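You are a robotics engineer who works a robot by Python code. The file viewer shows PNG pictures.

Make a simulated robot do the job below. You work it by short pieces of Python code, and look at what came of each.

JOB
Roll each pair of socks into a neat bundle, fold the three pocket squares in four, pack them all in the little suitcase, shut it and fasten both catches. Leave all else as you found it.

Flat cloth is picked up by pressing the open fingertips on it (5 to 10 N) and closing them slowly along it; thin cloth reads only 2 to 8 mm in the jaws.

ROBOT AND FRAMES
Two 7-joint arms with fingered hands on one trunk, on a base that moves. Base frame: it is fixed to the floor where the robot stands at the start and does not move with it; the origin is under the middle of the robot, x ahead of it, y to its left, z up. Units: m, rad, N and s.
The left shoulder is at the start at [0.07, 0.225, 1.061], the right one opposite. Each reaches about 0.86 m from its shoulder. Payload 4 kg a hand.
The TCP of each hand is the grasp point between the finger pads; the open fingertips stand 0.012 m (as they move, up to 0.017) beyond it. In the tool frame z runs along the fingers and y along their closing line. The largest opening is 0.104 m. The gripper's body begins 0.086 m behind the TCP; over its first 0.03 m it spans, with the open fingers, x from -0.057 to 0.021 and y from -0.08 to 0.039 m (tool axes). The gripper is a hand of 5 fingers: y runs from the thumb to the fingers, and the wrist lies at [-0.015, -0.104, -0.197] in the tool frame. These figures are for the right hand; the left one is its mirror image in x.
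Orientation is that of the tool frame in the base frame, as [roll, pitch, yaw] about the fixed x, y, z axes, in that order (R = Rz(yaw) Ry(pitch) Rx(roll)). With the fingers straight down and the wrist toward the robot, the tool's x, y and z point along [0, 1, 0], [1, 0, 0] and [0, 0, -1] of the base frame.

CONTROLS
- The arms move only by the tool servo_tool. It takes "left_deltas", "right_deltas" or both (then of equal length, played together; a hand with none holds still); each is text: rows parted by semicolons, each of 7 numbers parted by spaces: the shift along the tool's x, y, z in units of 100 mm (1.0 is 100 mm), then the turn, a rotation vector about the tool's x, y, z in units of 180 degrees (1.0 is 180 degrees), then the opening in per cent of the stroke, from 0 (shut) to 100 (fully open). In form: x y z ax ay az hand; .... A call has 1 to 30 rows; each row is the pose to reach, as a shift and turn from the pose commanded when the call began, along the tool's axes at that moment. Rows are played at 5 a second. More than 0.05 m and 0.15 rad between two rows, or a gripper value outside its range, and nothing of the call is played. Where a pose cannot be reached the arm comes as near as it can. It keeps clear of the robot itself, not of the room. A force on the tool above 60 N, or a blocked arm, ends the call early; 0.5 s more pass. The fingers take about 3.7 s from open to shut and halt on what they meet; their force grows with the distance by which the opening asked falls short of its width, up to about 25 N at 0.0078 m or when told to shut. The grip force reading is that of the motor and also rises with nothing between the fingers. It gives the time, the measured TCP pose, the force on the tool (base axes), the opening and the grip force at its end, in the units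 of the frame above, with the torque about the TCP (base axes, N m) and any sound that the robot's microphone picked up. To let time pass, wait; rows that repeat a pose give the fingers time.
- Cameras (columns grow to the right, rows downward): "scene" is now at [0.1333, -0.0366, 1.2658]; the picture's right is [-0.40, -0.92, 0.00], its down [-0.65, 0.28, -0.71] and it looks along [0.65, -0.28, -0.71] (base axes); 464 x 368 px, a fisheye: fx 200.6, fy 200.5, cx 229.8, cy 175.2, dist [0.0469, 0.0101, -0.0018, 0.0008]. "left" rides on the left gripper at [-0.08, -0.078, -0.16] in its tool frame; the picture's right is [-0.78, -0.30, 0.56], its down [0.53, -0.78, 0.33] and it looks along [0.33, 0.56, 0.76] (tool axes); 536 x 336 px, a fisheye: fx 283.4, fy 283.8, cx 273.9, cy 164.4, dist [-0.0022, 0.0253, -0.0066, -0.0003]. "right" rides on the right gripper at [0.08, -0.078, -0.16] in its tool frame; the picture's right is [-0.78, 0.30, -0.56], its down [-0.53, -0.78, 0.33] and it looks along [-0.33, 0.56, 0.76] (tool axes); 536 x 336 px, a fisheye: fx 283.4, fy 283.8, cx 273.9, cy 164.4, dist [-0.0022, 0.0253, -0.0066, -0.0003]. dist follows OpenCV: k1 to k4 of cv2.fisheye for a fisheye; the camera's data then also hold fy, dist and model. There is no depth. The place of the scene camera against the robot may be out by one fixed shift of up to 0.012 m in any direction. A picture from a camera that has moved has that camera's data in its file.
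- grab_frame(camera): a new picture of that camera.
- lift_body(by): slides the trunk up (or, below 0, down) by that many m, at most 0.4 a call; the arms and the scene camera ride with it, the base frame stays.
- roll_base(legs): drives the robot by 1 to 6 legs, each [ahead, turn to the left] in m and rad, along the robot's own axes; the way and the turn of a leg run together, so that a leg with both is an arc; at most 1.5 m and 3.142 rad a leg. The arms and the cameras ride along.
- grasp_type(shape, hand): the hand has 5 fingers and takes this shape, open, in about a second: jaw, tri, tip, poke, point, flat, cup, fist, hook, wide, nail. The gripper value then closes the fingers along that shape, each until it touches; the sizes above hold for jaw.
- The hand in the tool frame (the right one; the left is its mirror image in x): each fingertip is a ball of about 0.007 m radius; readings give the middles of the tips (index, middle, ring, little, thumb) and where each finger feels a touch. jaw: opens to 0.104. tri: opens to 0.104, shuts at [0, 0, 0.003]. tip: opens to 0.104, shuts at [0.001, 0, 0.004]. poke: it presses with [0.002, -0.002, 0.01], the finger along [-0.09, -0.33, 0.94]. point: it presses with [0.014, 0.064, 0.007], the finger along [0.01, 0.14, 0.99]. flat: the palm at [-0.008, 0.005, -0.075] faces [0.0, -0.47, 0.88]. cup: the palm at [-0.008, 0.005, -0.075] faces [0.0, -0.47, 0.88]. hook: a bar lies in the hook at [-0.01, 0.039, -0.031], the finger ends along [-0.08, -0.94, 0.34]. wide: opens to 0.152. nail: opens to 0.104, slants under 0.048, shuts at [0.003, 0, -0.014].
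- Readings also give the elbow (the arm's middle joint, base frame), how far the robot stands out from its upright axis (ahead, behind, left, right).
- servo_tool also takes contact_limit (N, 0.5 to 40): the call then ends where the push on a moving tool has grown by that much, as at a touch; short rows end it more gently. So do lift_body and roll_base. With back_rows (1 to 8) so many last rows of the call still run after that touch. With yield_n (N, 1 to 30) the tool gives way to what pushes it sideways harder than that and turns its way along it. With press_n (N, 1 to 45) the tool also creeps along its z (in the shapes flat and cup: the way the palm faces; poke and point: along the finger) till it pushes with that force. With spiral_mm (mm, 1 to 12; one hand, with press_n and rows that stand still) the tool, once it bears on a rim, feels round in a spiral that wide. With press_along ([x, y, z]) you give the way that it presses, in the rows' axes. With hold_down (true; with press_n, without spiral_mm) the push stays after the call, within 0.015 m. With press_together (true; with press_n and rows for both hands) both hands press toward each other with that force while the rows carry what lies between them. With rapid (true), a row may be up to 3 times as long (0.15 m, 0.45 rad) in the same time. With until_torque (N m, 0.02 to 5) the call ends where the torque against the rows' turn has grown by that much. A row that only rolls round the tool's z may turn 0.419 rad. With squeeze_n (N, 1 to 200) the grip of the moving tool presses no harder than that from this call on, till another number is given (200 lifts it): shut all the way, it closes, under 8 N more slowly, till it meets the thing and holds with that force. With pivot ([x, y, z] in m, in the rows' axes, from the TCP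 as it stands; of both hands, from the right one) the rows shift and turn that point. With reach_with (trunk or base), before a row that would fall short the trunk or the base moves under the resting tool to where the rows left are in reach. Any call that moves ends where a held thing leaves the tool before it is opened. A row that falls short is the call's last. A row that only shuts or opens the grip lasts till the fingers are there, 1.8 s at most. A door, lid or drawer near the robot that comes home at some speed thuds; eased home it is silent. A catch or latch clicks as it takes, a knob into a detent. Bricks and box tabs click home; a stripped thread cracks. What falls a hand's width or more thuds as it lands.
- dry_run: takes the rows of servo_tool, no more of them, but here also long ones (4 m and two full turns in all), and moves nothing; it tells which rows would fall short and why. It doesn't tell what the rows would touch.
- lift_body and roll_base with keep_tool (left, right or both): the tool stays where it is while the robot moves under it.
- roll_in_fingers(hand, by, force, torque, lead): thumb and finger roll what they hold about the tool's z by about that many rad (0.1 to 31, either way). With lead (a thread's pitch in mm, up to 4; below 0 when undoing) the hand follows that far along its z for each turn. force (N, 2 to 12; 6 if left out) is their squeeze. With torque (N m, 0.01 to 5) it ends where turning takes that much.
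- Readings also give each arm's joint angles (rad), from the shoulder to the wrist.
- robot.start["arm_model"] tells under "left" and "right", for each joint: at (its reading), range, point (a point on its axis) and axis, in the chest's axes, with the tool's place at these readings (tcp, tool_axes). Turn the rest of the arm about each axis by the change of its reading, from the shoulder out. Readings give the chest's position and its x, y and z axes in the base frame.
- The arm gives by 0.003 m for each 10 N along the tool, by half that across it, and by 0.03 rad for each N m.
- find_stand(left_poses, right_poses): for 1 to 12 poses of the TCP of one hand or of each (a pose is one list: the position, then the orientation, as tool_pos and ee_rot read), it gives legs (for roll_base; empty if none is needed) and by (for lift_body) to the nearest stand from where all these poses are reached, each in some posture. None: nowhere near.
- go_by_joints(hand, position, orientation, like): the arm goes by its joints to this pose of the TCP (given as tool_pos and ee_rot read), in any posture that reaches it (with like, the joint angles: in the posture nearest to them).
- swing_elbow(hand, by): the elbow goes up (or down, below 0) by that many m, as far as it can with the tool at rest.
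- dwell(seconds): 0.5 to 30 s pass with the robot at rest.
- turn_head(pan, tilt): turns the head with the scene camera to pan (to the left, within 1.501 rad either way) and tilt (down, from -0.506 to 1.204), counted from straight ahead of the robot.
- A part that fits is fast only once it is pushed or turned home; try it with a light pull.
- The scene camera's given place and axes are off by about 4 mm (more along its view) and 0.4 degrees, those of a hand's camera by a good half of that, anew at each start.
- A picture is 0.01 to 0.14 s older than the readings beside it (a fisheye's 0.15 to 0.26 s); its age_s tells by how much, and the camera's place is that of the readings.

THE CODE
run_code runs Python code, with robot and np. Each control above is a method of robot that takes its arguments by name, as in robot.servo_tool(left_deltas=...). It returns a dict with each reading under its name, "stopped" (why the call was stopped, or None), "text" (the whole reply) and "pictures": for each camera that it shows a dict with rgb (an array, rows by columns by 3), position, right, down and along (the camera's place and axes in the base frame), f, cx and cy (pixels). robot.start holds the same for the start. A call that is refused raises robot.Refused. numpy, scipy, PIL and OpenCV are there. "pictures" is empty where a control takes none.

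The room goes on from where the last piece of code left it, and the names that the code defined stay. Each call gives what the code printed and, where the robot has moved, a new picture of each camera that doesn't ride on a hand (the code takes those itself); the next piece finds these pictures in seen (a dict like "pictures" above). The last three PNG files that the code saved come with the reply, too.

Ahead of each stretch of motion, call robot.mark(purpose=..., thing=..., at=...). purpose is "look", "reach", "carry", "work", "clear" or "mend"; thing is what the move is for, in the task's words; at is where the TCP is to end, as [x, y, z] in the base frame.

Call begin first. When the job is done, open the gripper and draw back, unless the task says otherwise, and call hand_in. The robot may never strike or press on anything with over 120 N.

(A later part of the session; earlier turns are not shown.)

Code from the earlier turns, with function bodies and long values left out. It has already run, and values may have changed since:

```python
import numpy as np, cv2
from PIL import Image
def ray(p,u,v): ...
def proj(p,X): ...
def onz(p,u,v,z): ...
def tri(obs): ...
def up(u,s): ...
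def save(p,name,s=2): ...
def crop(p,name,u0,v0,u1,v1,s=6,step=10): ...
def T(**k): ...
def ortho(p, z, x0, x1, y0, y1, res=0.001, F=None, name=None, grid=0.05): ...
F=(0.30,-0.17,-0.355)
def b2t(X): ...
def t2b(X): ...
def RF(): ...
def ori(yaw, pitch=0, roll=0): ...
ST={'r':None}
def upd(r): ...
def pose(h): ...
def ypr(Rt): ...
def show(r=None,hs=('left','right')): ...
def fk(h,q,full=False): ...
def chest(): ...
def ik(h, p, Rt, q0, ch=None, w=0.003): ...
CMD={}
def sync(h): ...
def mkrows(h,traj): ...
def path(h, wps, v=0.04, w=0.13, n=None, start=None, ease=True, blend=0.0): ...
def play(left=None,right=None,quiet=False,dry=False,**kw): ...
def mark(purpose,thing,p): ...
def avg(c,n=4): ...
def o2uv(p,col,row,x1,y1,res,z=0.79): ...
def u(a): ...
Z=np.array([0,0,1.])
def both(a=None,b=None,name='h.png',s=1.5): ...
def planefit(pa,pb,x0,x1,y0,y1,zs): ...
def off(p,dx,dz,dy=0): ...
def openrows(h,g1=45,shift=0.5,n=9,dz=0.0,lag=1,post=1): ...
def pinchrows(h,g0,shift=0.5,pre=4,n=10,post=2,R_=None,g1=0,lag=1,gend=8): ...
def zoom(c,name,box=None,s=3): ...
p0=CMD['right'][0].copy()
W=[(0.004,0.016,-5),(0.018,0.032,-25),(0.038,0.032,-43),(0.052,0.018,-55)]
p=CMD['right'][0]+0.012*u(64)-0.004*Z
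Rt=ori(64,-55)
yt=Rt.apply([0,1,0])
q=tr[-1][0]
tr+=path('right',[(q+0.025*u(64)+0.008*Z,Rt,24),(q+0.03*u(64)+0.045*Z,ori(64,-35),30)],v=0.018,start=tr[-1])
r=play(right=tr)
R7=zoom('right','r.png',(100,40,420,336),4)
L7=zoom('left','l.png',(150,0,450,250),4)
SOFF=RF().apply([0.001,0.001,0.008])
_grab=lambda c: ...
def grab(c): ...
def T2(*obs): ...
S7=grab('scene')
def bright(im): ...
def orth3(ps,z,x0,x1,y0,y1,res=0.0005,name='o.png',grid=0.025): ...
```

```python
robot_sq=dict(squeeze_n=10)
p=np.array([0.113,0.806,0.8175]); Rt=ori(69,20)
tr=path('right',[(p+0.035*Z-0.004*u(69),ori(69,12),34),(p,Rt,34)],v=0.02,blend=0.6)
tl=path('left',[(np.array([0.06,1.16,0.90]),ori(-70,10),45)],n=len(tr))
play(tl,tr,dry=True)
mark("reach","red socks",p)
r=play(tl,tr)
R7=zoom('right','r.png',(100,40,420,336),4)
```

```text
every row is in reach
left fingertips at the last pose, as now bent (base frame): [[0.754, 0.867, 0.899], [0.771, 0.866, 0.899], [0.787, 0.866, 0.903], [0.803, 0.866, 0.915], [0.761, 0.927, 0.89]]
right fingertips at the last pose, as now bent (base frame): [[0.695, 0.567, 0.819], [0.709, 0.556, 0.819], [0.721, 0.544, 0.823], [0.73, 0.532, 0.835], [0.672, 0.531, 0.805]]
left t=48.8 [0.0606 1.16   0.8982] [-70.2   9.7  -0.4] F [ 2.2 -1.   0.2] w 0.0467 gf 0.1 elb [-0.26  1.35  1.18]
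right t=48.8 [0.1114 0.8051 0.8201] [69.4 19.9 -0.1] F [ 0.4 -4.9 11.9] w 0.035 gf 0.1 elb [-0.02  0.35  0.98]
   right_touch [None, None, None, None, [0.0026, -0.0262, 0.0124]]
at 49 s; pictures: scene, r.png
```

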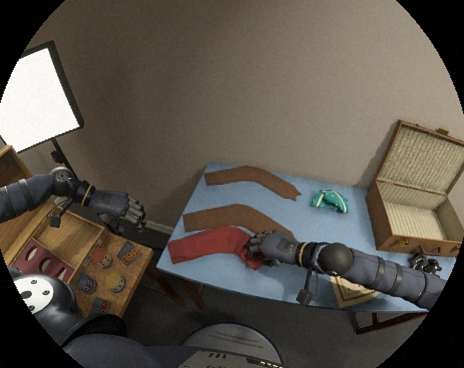

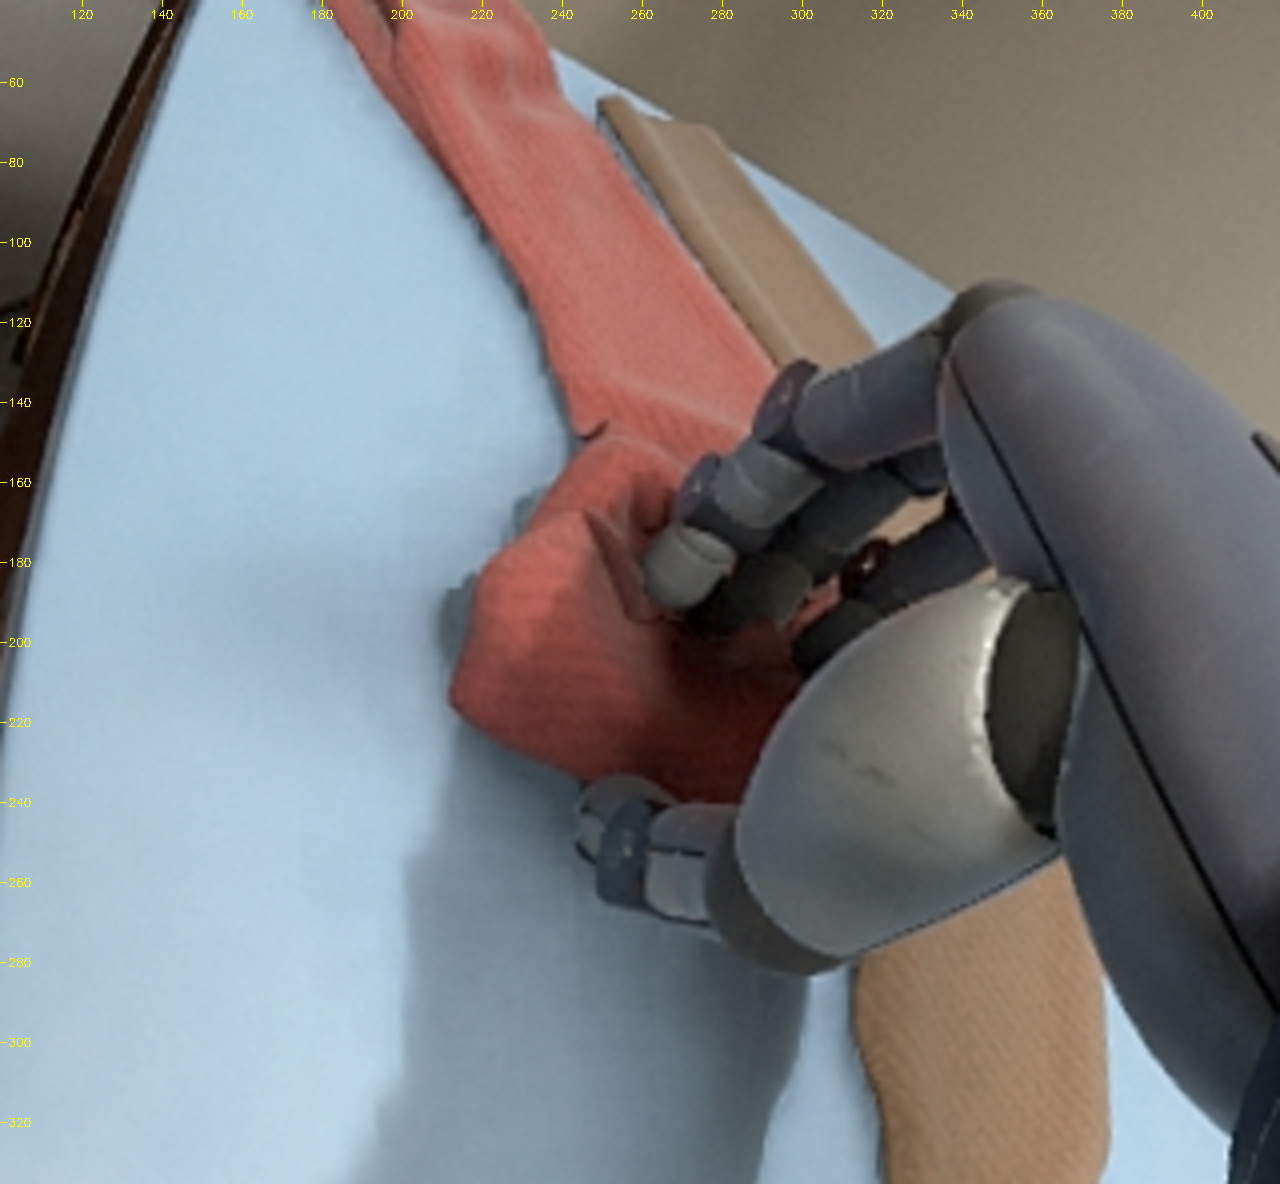

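```python
ZT=0.7995
def zthumb(g,pitch): 
    a=np.radians(abs(pitch)); return ZT+(g*0.00052+0.007)*np.sin(a)+0.004*np.cos(a)+0.008
def edgepinch(h,p,yaw,pitch,g0,sdir,n=7,shift=0.5,post=2,dz=0.0,gend=4):
    rows=[]; Rt=ori(yaw,pitch)
    for k in range(1,n+1+post):
        g=g0*(1-min(k,n)/n); gs=max(g0*(1-min(max(k-1,0),n)/n),gend)
        q=np.array(p)+u(sdir)*shift*(g0-gs)*0.00104*np.cos(np.radians(pitch)); q[2]=zthumb(gs,pitch)+dz
        rows.append((q,Rt,g))
    return rows
tr=edgepinch('right',CMD['right'][0],69,20,34,69)
mark("work","red socks",tr[-1][0])
r=play(right=tr,squeeze_n=12)
print(r['right_fingertips'])
R7=zoom('right','r.png',(100,40,420,336),4)
```

```text
right t=51.1 [0.1175 0.8187 0.8138] [69.4 19.9  0.1] F [-0.3 -1.4  4.6] w 0.0106 gf 12.5 elb [-0.02  0.36  0.98]
[[0.0062, 0.0106, 0.0044], [-0.0106, 0.0128, 0.0032], [-0.028, 0.008, 0.001], [-0.0432, 0.0095, -0.0118], [0.0009, -0.0063, 0.0013]]
at 51 s; pictures: scene, r.png
```

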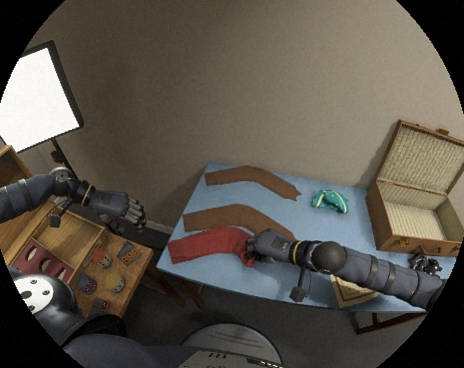

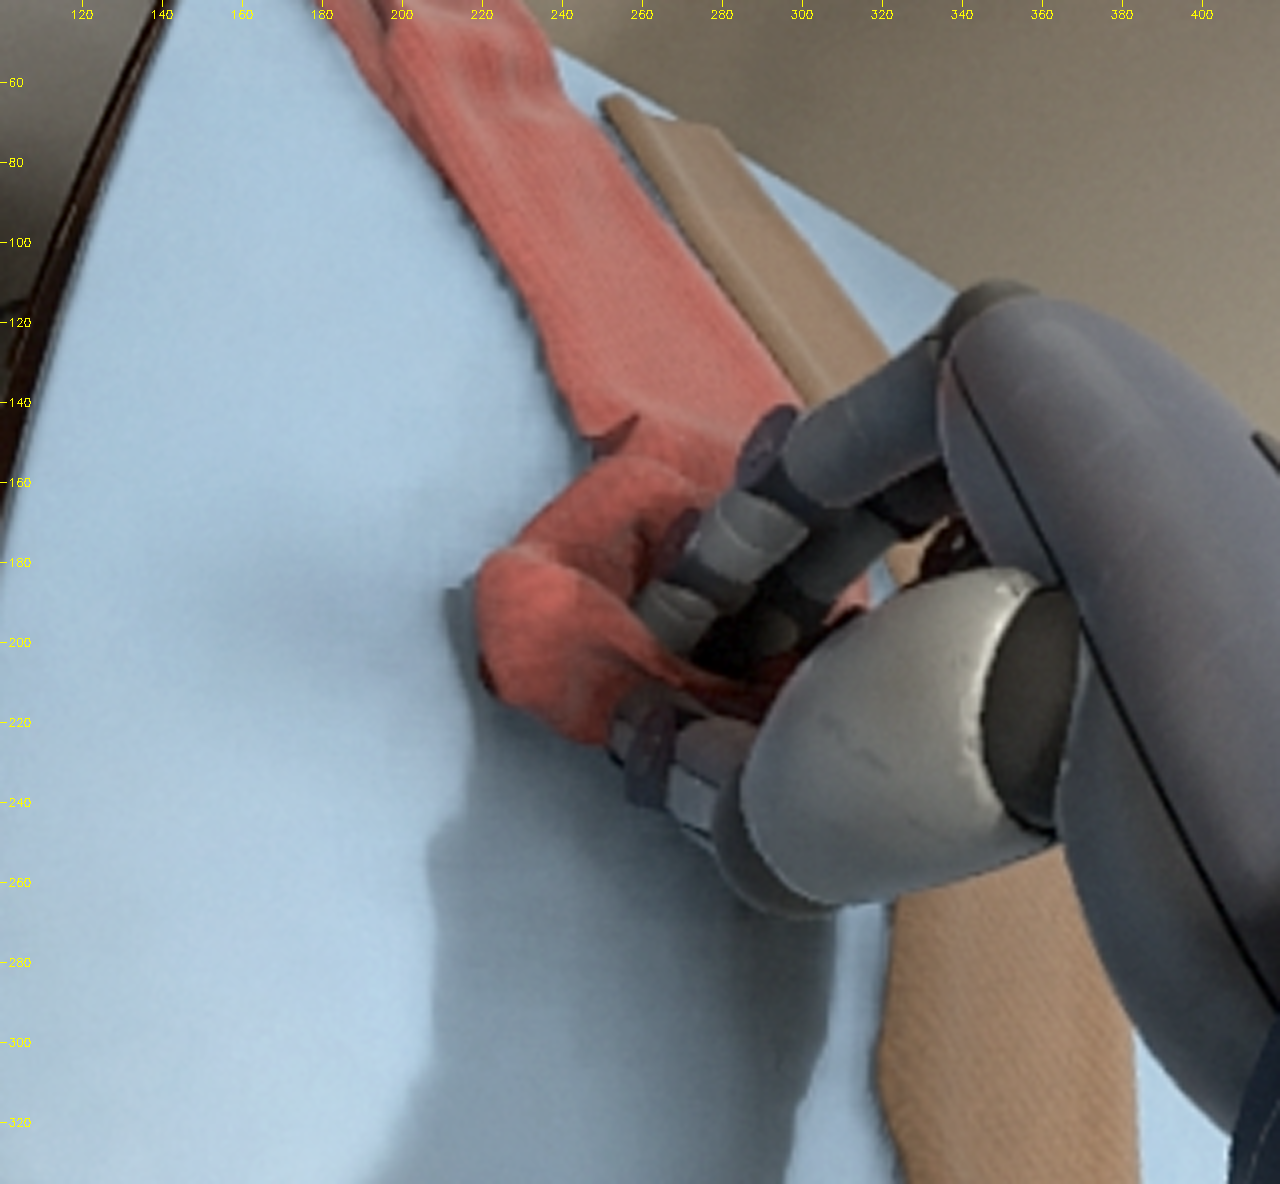

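```python
p0=CMD['right'][0].copy()
W=[(p0+np.array([-0.003,-0.015,0.008]),ori(70,20),0),(p0+np.array([-0.012,-0.085,0.012]),ori(78,15),0),(p0+np.array([-0.010,-0.078,0.035]),ori(82,0),0)]
tr=path('right',W,v=0.02,blend=0.5)
mark("work","red socks",tr[-1][0])
r=play(right=tr)
R7=zoom('right','r.png',(100,0,420,336),3); S7=grab('scene'); L7=grab('left')
orth3([L7,S7,R7],0.805,-0.02,0.28,0.68,1.1,res=0.0008,grid=0.05)
```

```text
right t=53.0 [0.1085 0.7412 0.8473] [82.2  0.   0. ] F [ 0.3 -0.4 -1.9] w 0.008 gf 12.5 elb [0.01 0.34 1.07]
at 53 s; pictures: scene, r.png, o.png
```

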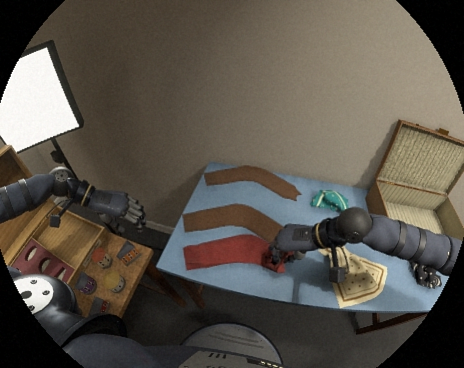

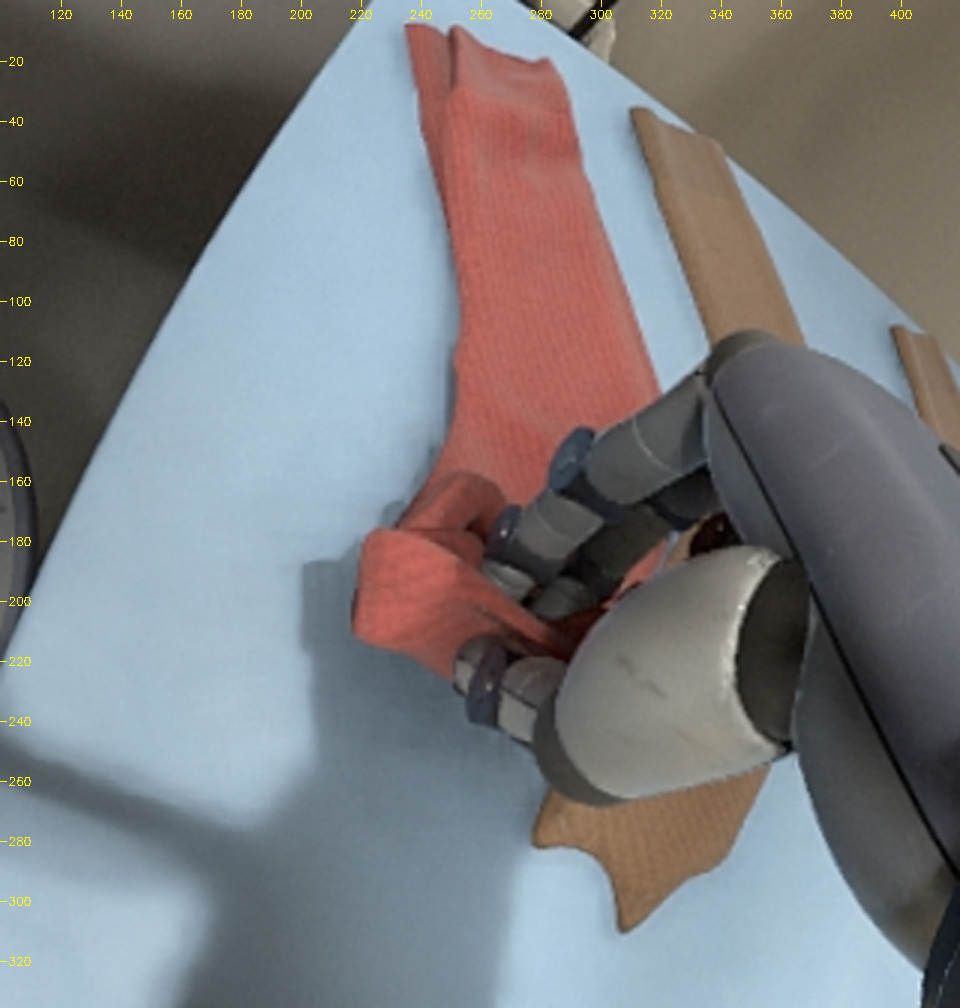

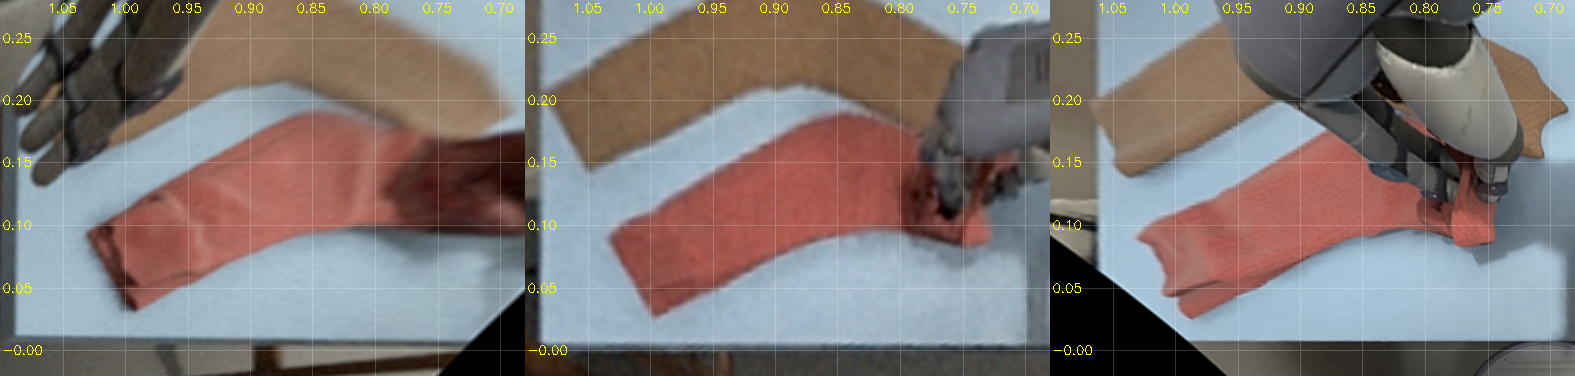

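```python
W=[(np.array([0.114,0.765,0.862]),ori(84,-15),0),(np.array([0.124,0.80,0.864]),ori(88,-35),0),(np.array([0.131,0.828,0.852]),ori(92,-50),0),(np.array([0.133,0.838,0.837]),ori(94,-55),0)]
tr=path('right',W,v=0.02,blend=0.5)
play(right=tr,dry=True)
mark("work","red socks",tr[-1][0])
r=play(right=tr); print(r['right_joint angles'])
R7=zoom('right','r.png',(100,0,420,336),3); S7=grab('scene'); L7=zoom('left','l.png',(150,0,450,200),4)
orth3([L7,S7,R7],0.82,-0.02,0.28,0.68,1.1,res=0.0008,grid=0.05)
```

```text
every row is in reach
right fingertips at the last pose, as now bent (base frame): [[0.709, 0.574, 0.824], [0.727, 0.57, 0.824], [0.742, 0.565, 0.83], [0.76, 0.571, 0.835], [0.712, 0.564, 0.839]]
right t=55.6 [0.132 0.838 0.835] [ 94.5 -55.2   0.6] F [-1.1 -1.4 -0.4] w 0.0061 gf 11.9 elb [0.12 0.64 1.1 ]
[1.452, -0.113, -1.773, 1.417, 1.463, -1.682, -0.08]
at 56 s; pictures: scene, r.png, l.png, o.png
```

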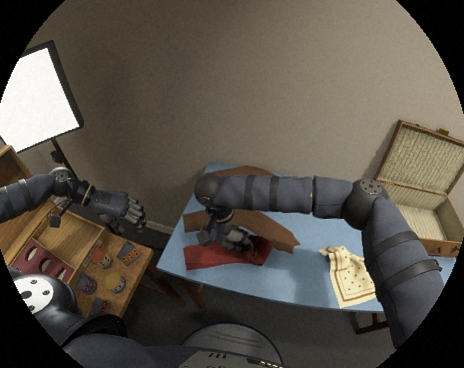

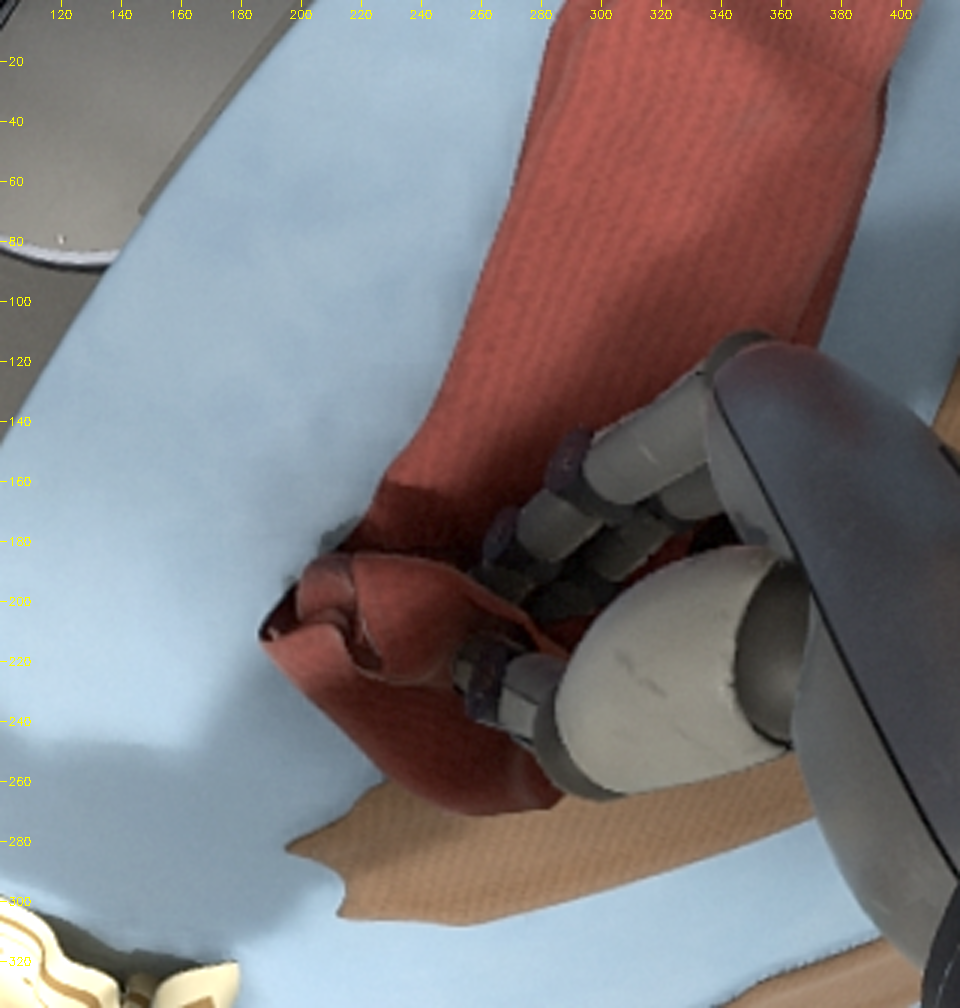

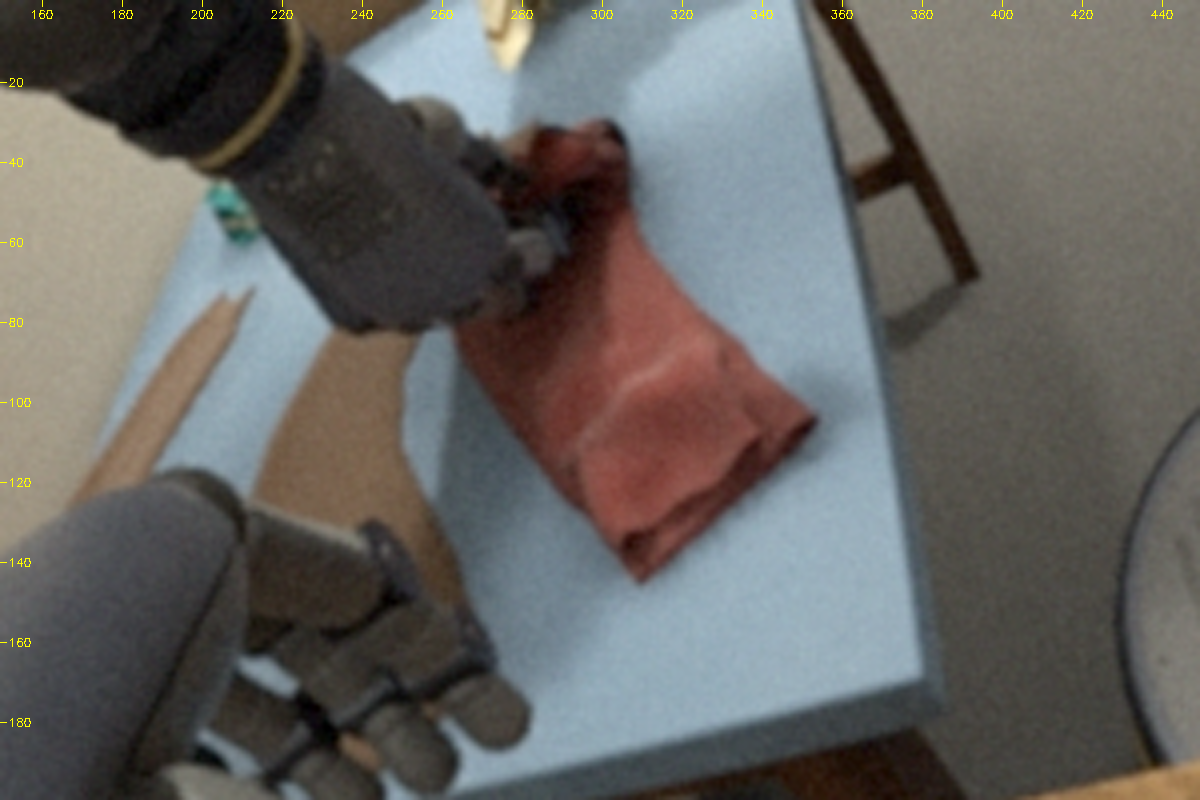

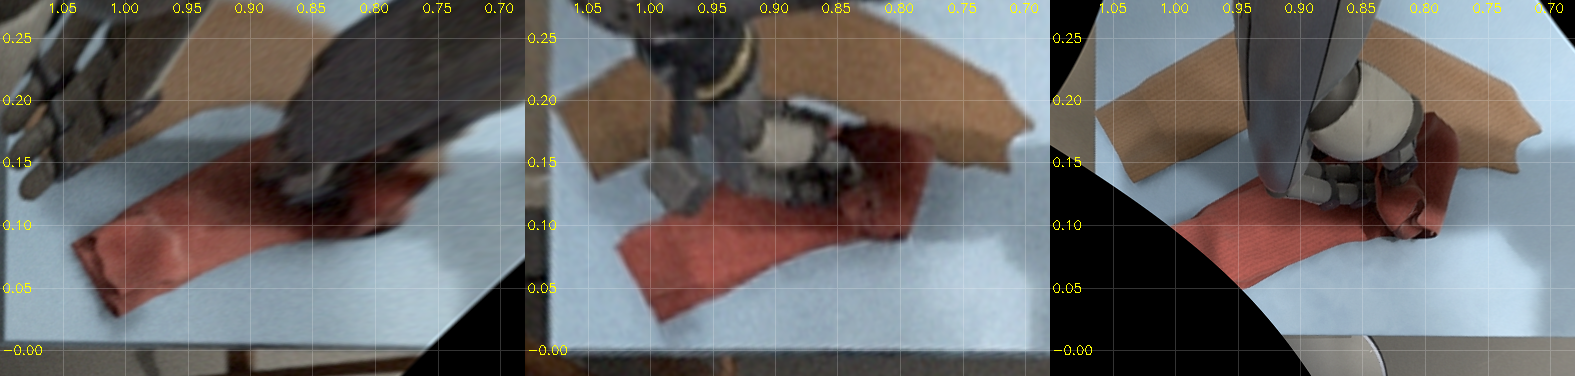

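```python
def release(h,sdir,g=22,out=0.022,upz=0.045,R2=None,g2=30,lowsign=1):
    p,Rt=CMD[h]; yt=Rt.apply([0,1,0])*lowsign
    t=[(p,Rt,g*0.4),(p-0.002*yt,Rt,g*0.75),(p-0.005*yt,Rt,g),(p-0.007*yt+0.004*u(sdir),Rt,g)]
    q=t[-1][0]
    t+=path(h,[(q+out*u(sdir)+0.008*Z,Rt,g),(q+(out+0.004)*u(sdir)+upz*Z,R2 or Rt,g2)],v=0.018,start=t[-1],blend=0.5)
    return t
tr=release('right',96,R2=ori(96,-35))
mark("clear","red socks",tr[-1][0])
r=play(right=tr)
R7=zoom('right','r.png',(100,100,420,336),4); S7=grab('scene'); L7=zoom('left','l.png',(220,0,400,160),6)
orth3([L7,S7,R7],0.82,-0.02,0.28,0.68,1.1,res=0.0008,grid=0.05)
```

```text
right t=57.8 [0.13   0.8635 0.8856] [ 96.2 -34.9   0.1] F [-1.9 -0.9 -1.4] w 0.0315 gf 0.1 elb [0.12 0.58 1.09]
at 58 s; pictures: scene, r.png, l.png, o.png
```

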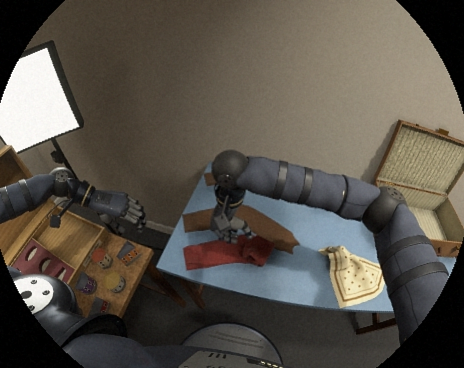

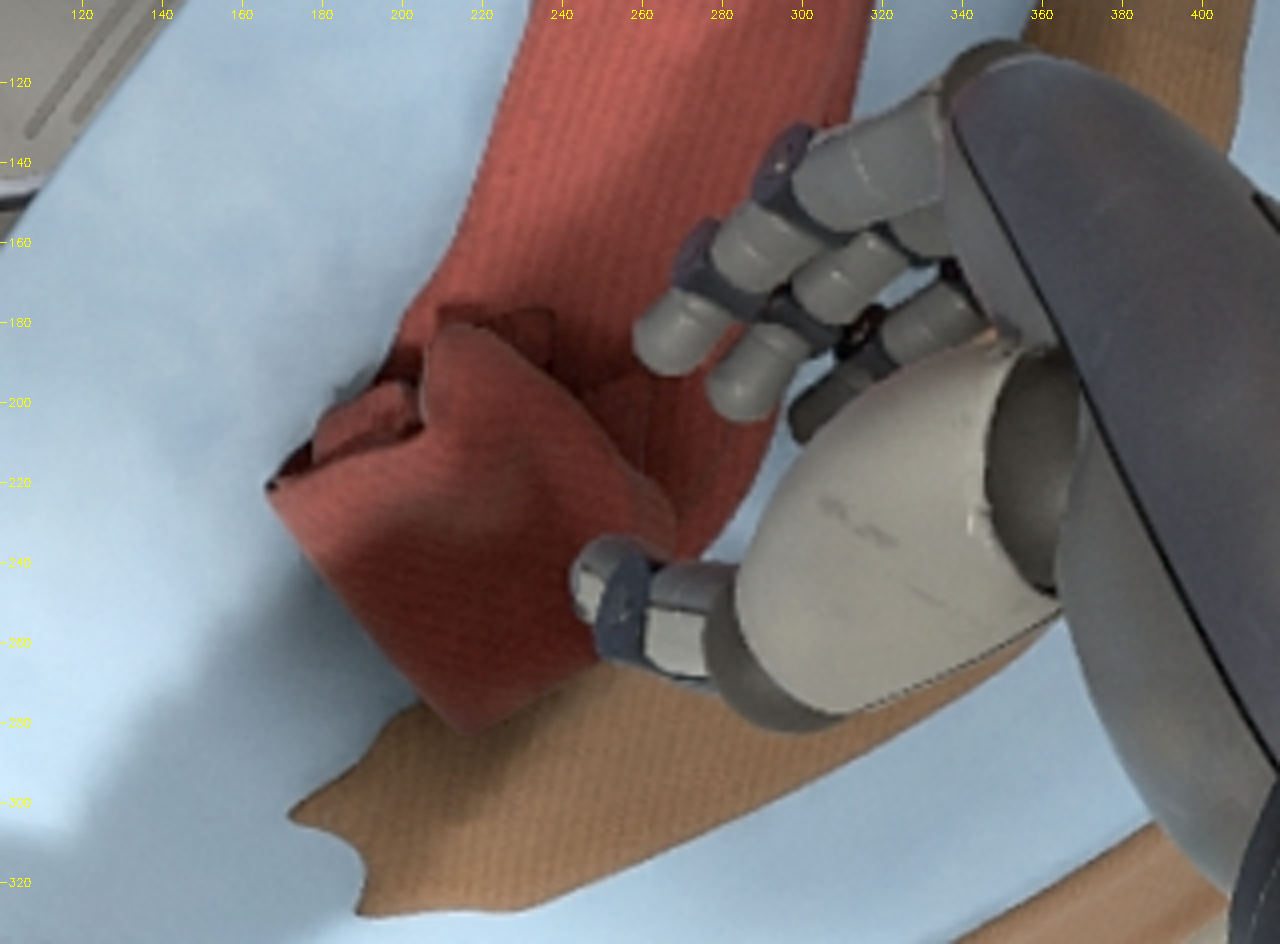

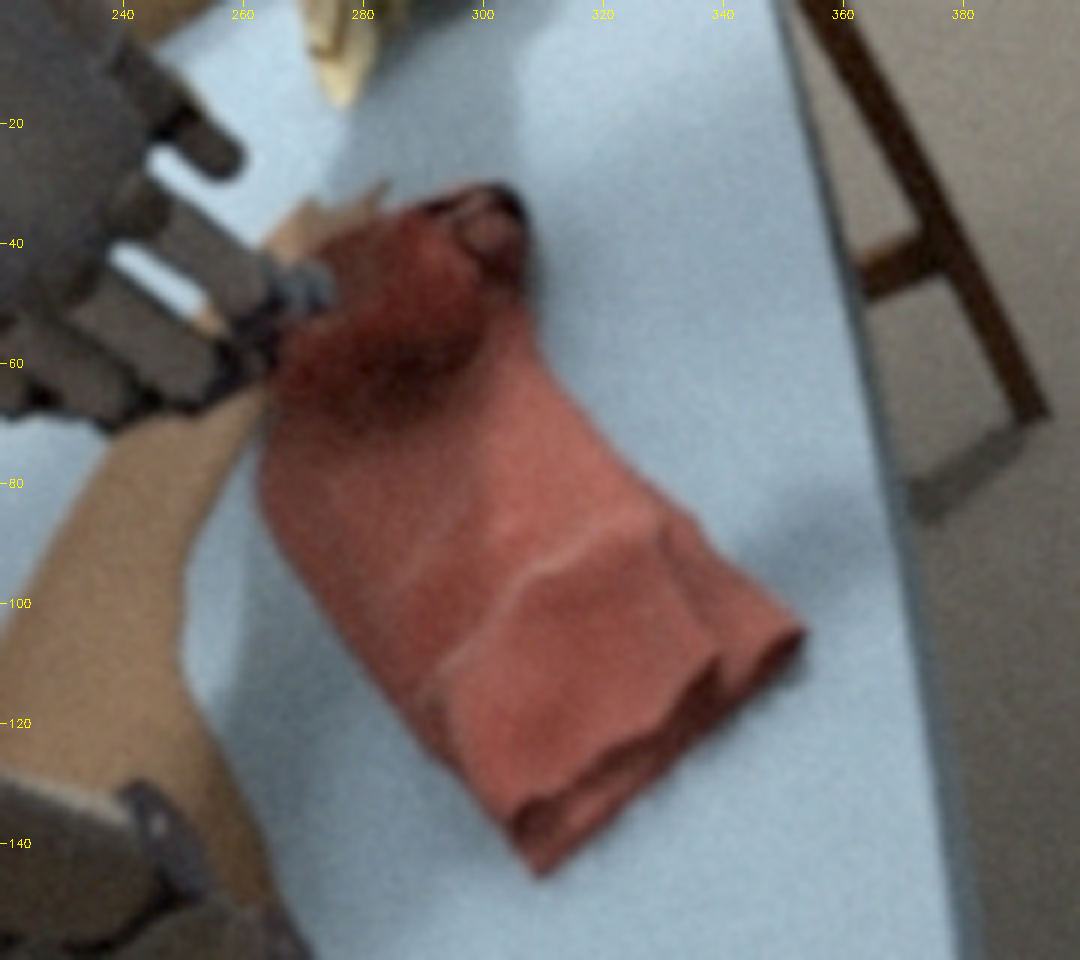

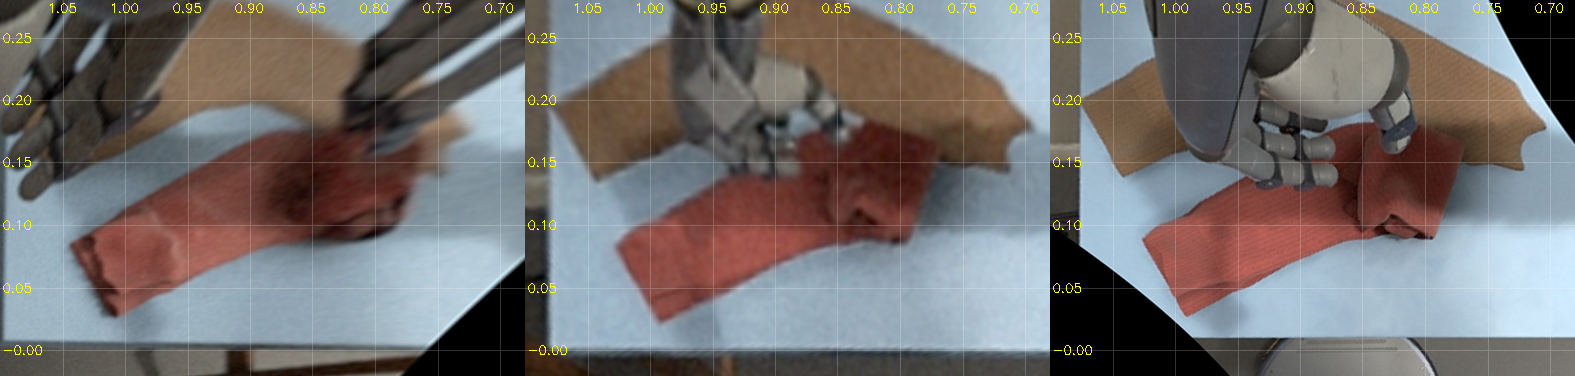

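```python
p=np.array([0.130,0.792,zthumb(38,25)+0.0005]); Rt=ori(77,25)
tr=path('right',[(p+0.045*Z-0.006*u(77),ori(77,15),38),(p,Rt,38)],v=0.02,blend=0.6)
tp=edgepinch('right',p,77,25,38,77,n=8,gend=10)
q=tp[-1][0]
W=[(q+np.array([0,0.0,0.02]),ori(80,12),0),(np.array([0.134,0.825,0.862]),ori(88,-10),0),(np.array([0.127,0.86,0.868]),ori(98,-32),0),(np.array([0.119,0.89,0.857]),ori(108,-48),0),(np.array([0.116,0.90,0.841]),ori(112,-55),0)]
tf=path('right',W,v=0.02,blend=0.5,start=tp[-1])
play(right=tr+tp+tf,dry=True)
print(ik('right',W[-1][0],W[-1][1],np.array(ST['r']['right_joint angles'])))
print(ik('right',np.array([0.085,0.965,0.843]),ori(114,-55),np.array(ST['r']['right_joint angles'])))
```

```text
every row is in reach
right fingertips at the last pose, as now bent (base frame): [[0.714, 0.643, 0.818], [0.731, 0.643, 0.819], [0.747, 0.648, 0.82], [0.763, 0.659, 0.825], [0.721, 0.618, 0.856]]
(array([ 1.39560863, -0.28311602, -1.71867385,  1.35036883,  1.33673047,
       -1.73997314, -0.29294461]), np.float64(2.596640506257352e-05), np.float64(7.238253202119983e-05), array([0.10050604, 0.69230576, 1.08325893]))
(array([ 1.23216154, -0.38143   , -1.57204985,  1.30460637,  1.1340623 ,
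       -1.85826459, -0.32068927]), np.float64(0.021603354693763233), np.float64(0.0487893519416686), array([0.07606169, 0.72233445, 1.04110882]))
at 58 s; pictures: scene
```

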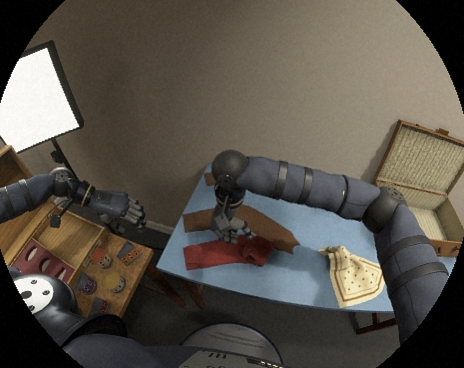

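```python
mark("reach","red socks",p)
r=play(right=tr+tp,squeeze_n=12)
Ra=grab('right')
if r['right_grip_width']>0.004 and not r['stopped']:
    mark("work","red socks",tf[-1][0])
    r=play(right=tf)
Rb=grab('right'); both(Ra,Rb); S7=grab('scene'); L7=zoom('left','l.png',(220,0,400,160),6)
orth3([L7,S7,Rb],0.82,-0.02,0.28,0.68,1.1,res=0.0008,grid=0.05)
```

```text
right t=63.1 [0.1323 0.8039 0.8162] [77.2 25.   0.2] F [ 1.3 -3.2  6.5] w 0.0156 gf 11.8 elb [-0.03  0.35  0.97]
right t=66.2 [0.1152 0.8994 0.8386] [112.6 -55.    0.5] F [ 0.3 -1.6  1. ] w 0.0089 gf 11.9 elb [0.1  0.69 1.07]
at 67 s; pictures: scene, h.png, l.png, o.png
```

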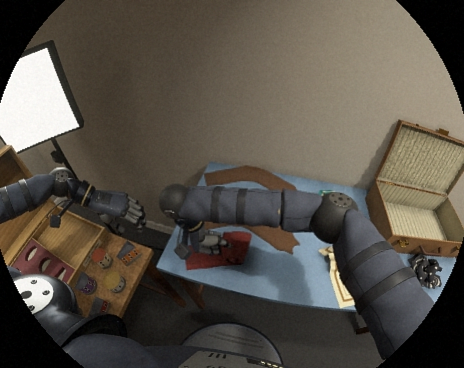

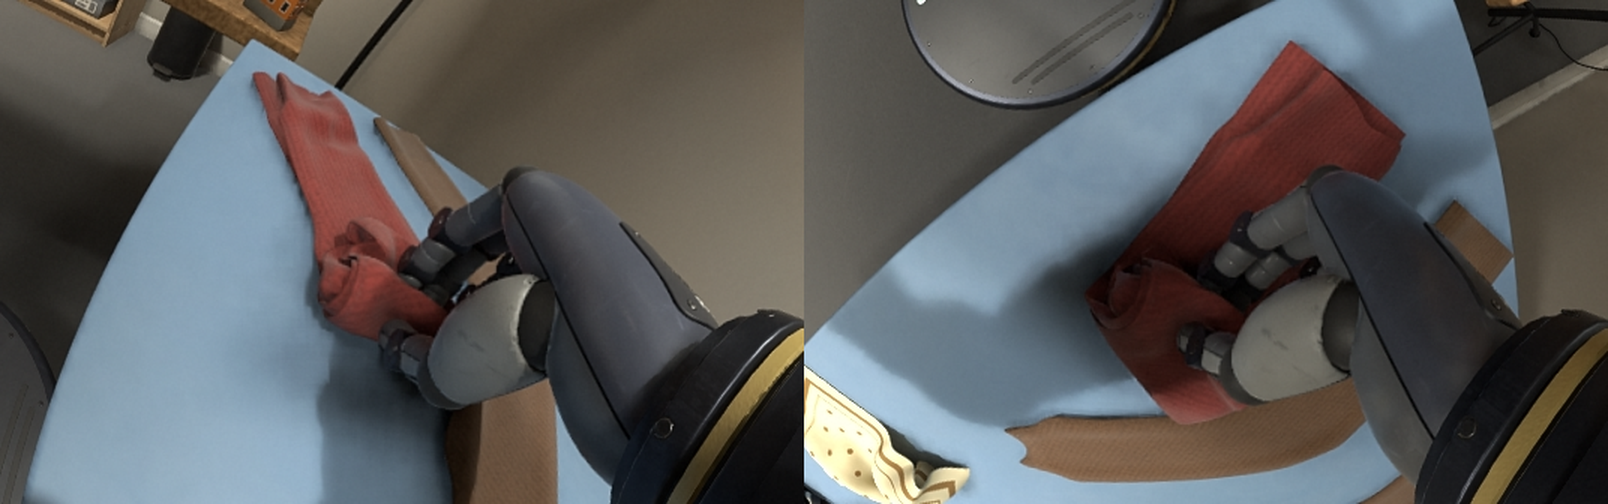

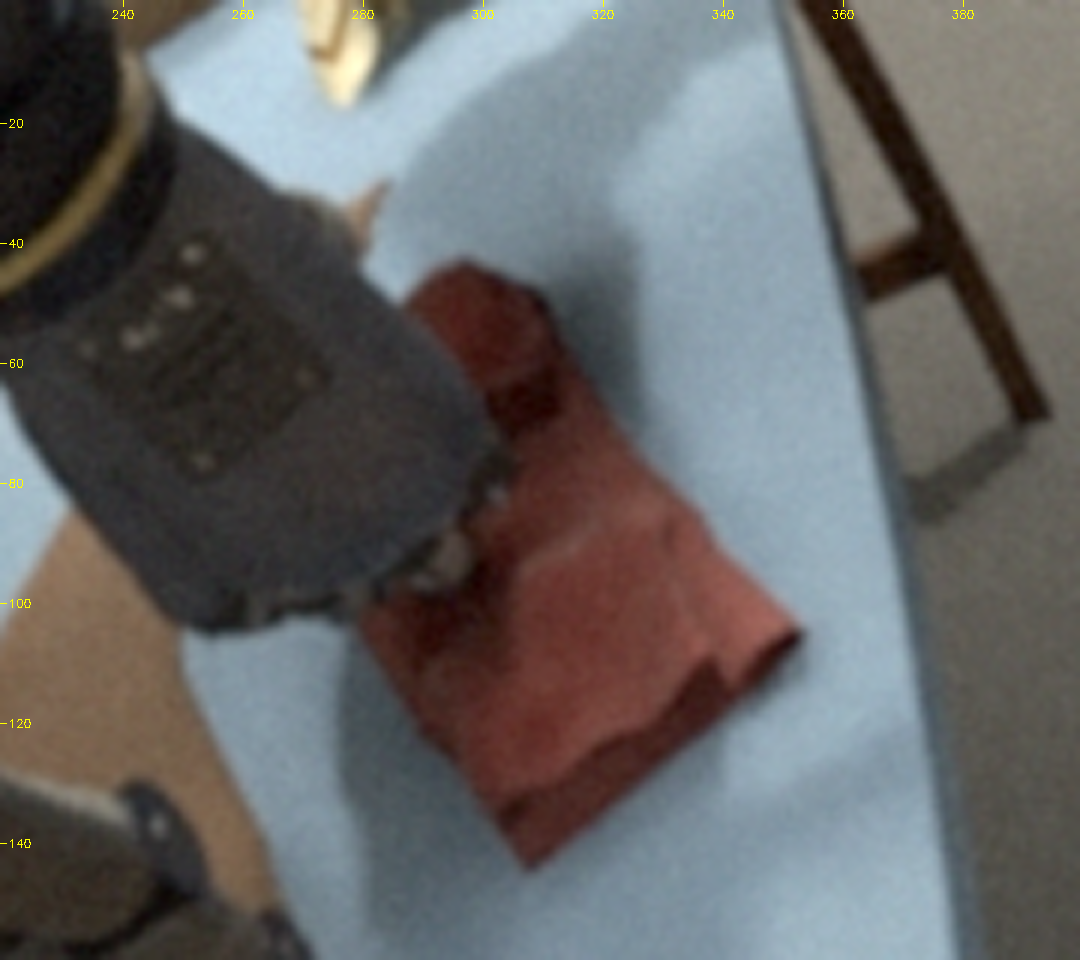

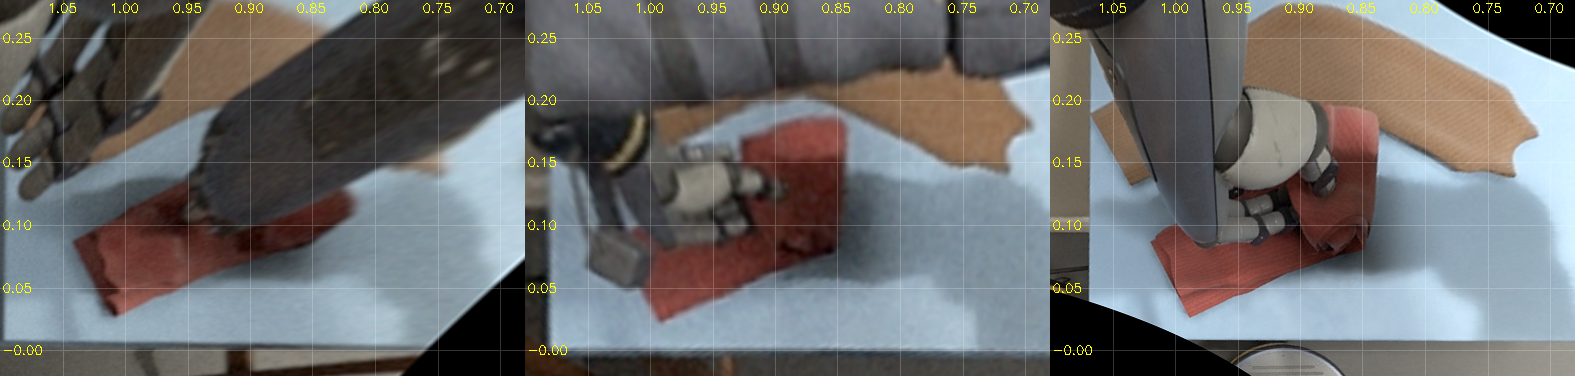

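```python
tr=release('right',110,g=26,out=0.015,upz=0.04,R2=ori(105,-38),g2=36)
tr+=path('right',[(np.array([0.128,0.865,0.885]),ori(98,-5),40)],start=tr[-1],v=0.02)
mark("reach","red socks",tr[-1][0])
r=play(right=tr)
R7=zoom('right','r.png',(100,40,420,300),4); S7=grab('scene'); L7=zoom('left','l.png',(220,0,400,160),6)
orth3([L7,S7,R7],0.82,-0.02,0.28,0.68,1.1,res=0.0008,grid=0.05)
```

```text
right t=70.2 [0.1276 0.8642 0.8827] [98.1 -5.   0.1] F [-0.5  0.6  0.1] w 0.0414 gf 0.1 elb [0.09 0.48 1.04]
at 70 s; pictures: scene, r.png, l.png, o.png
```

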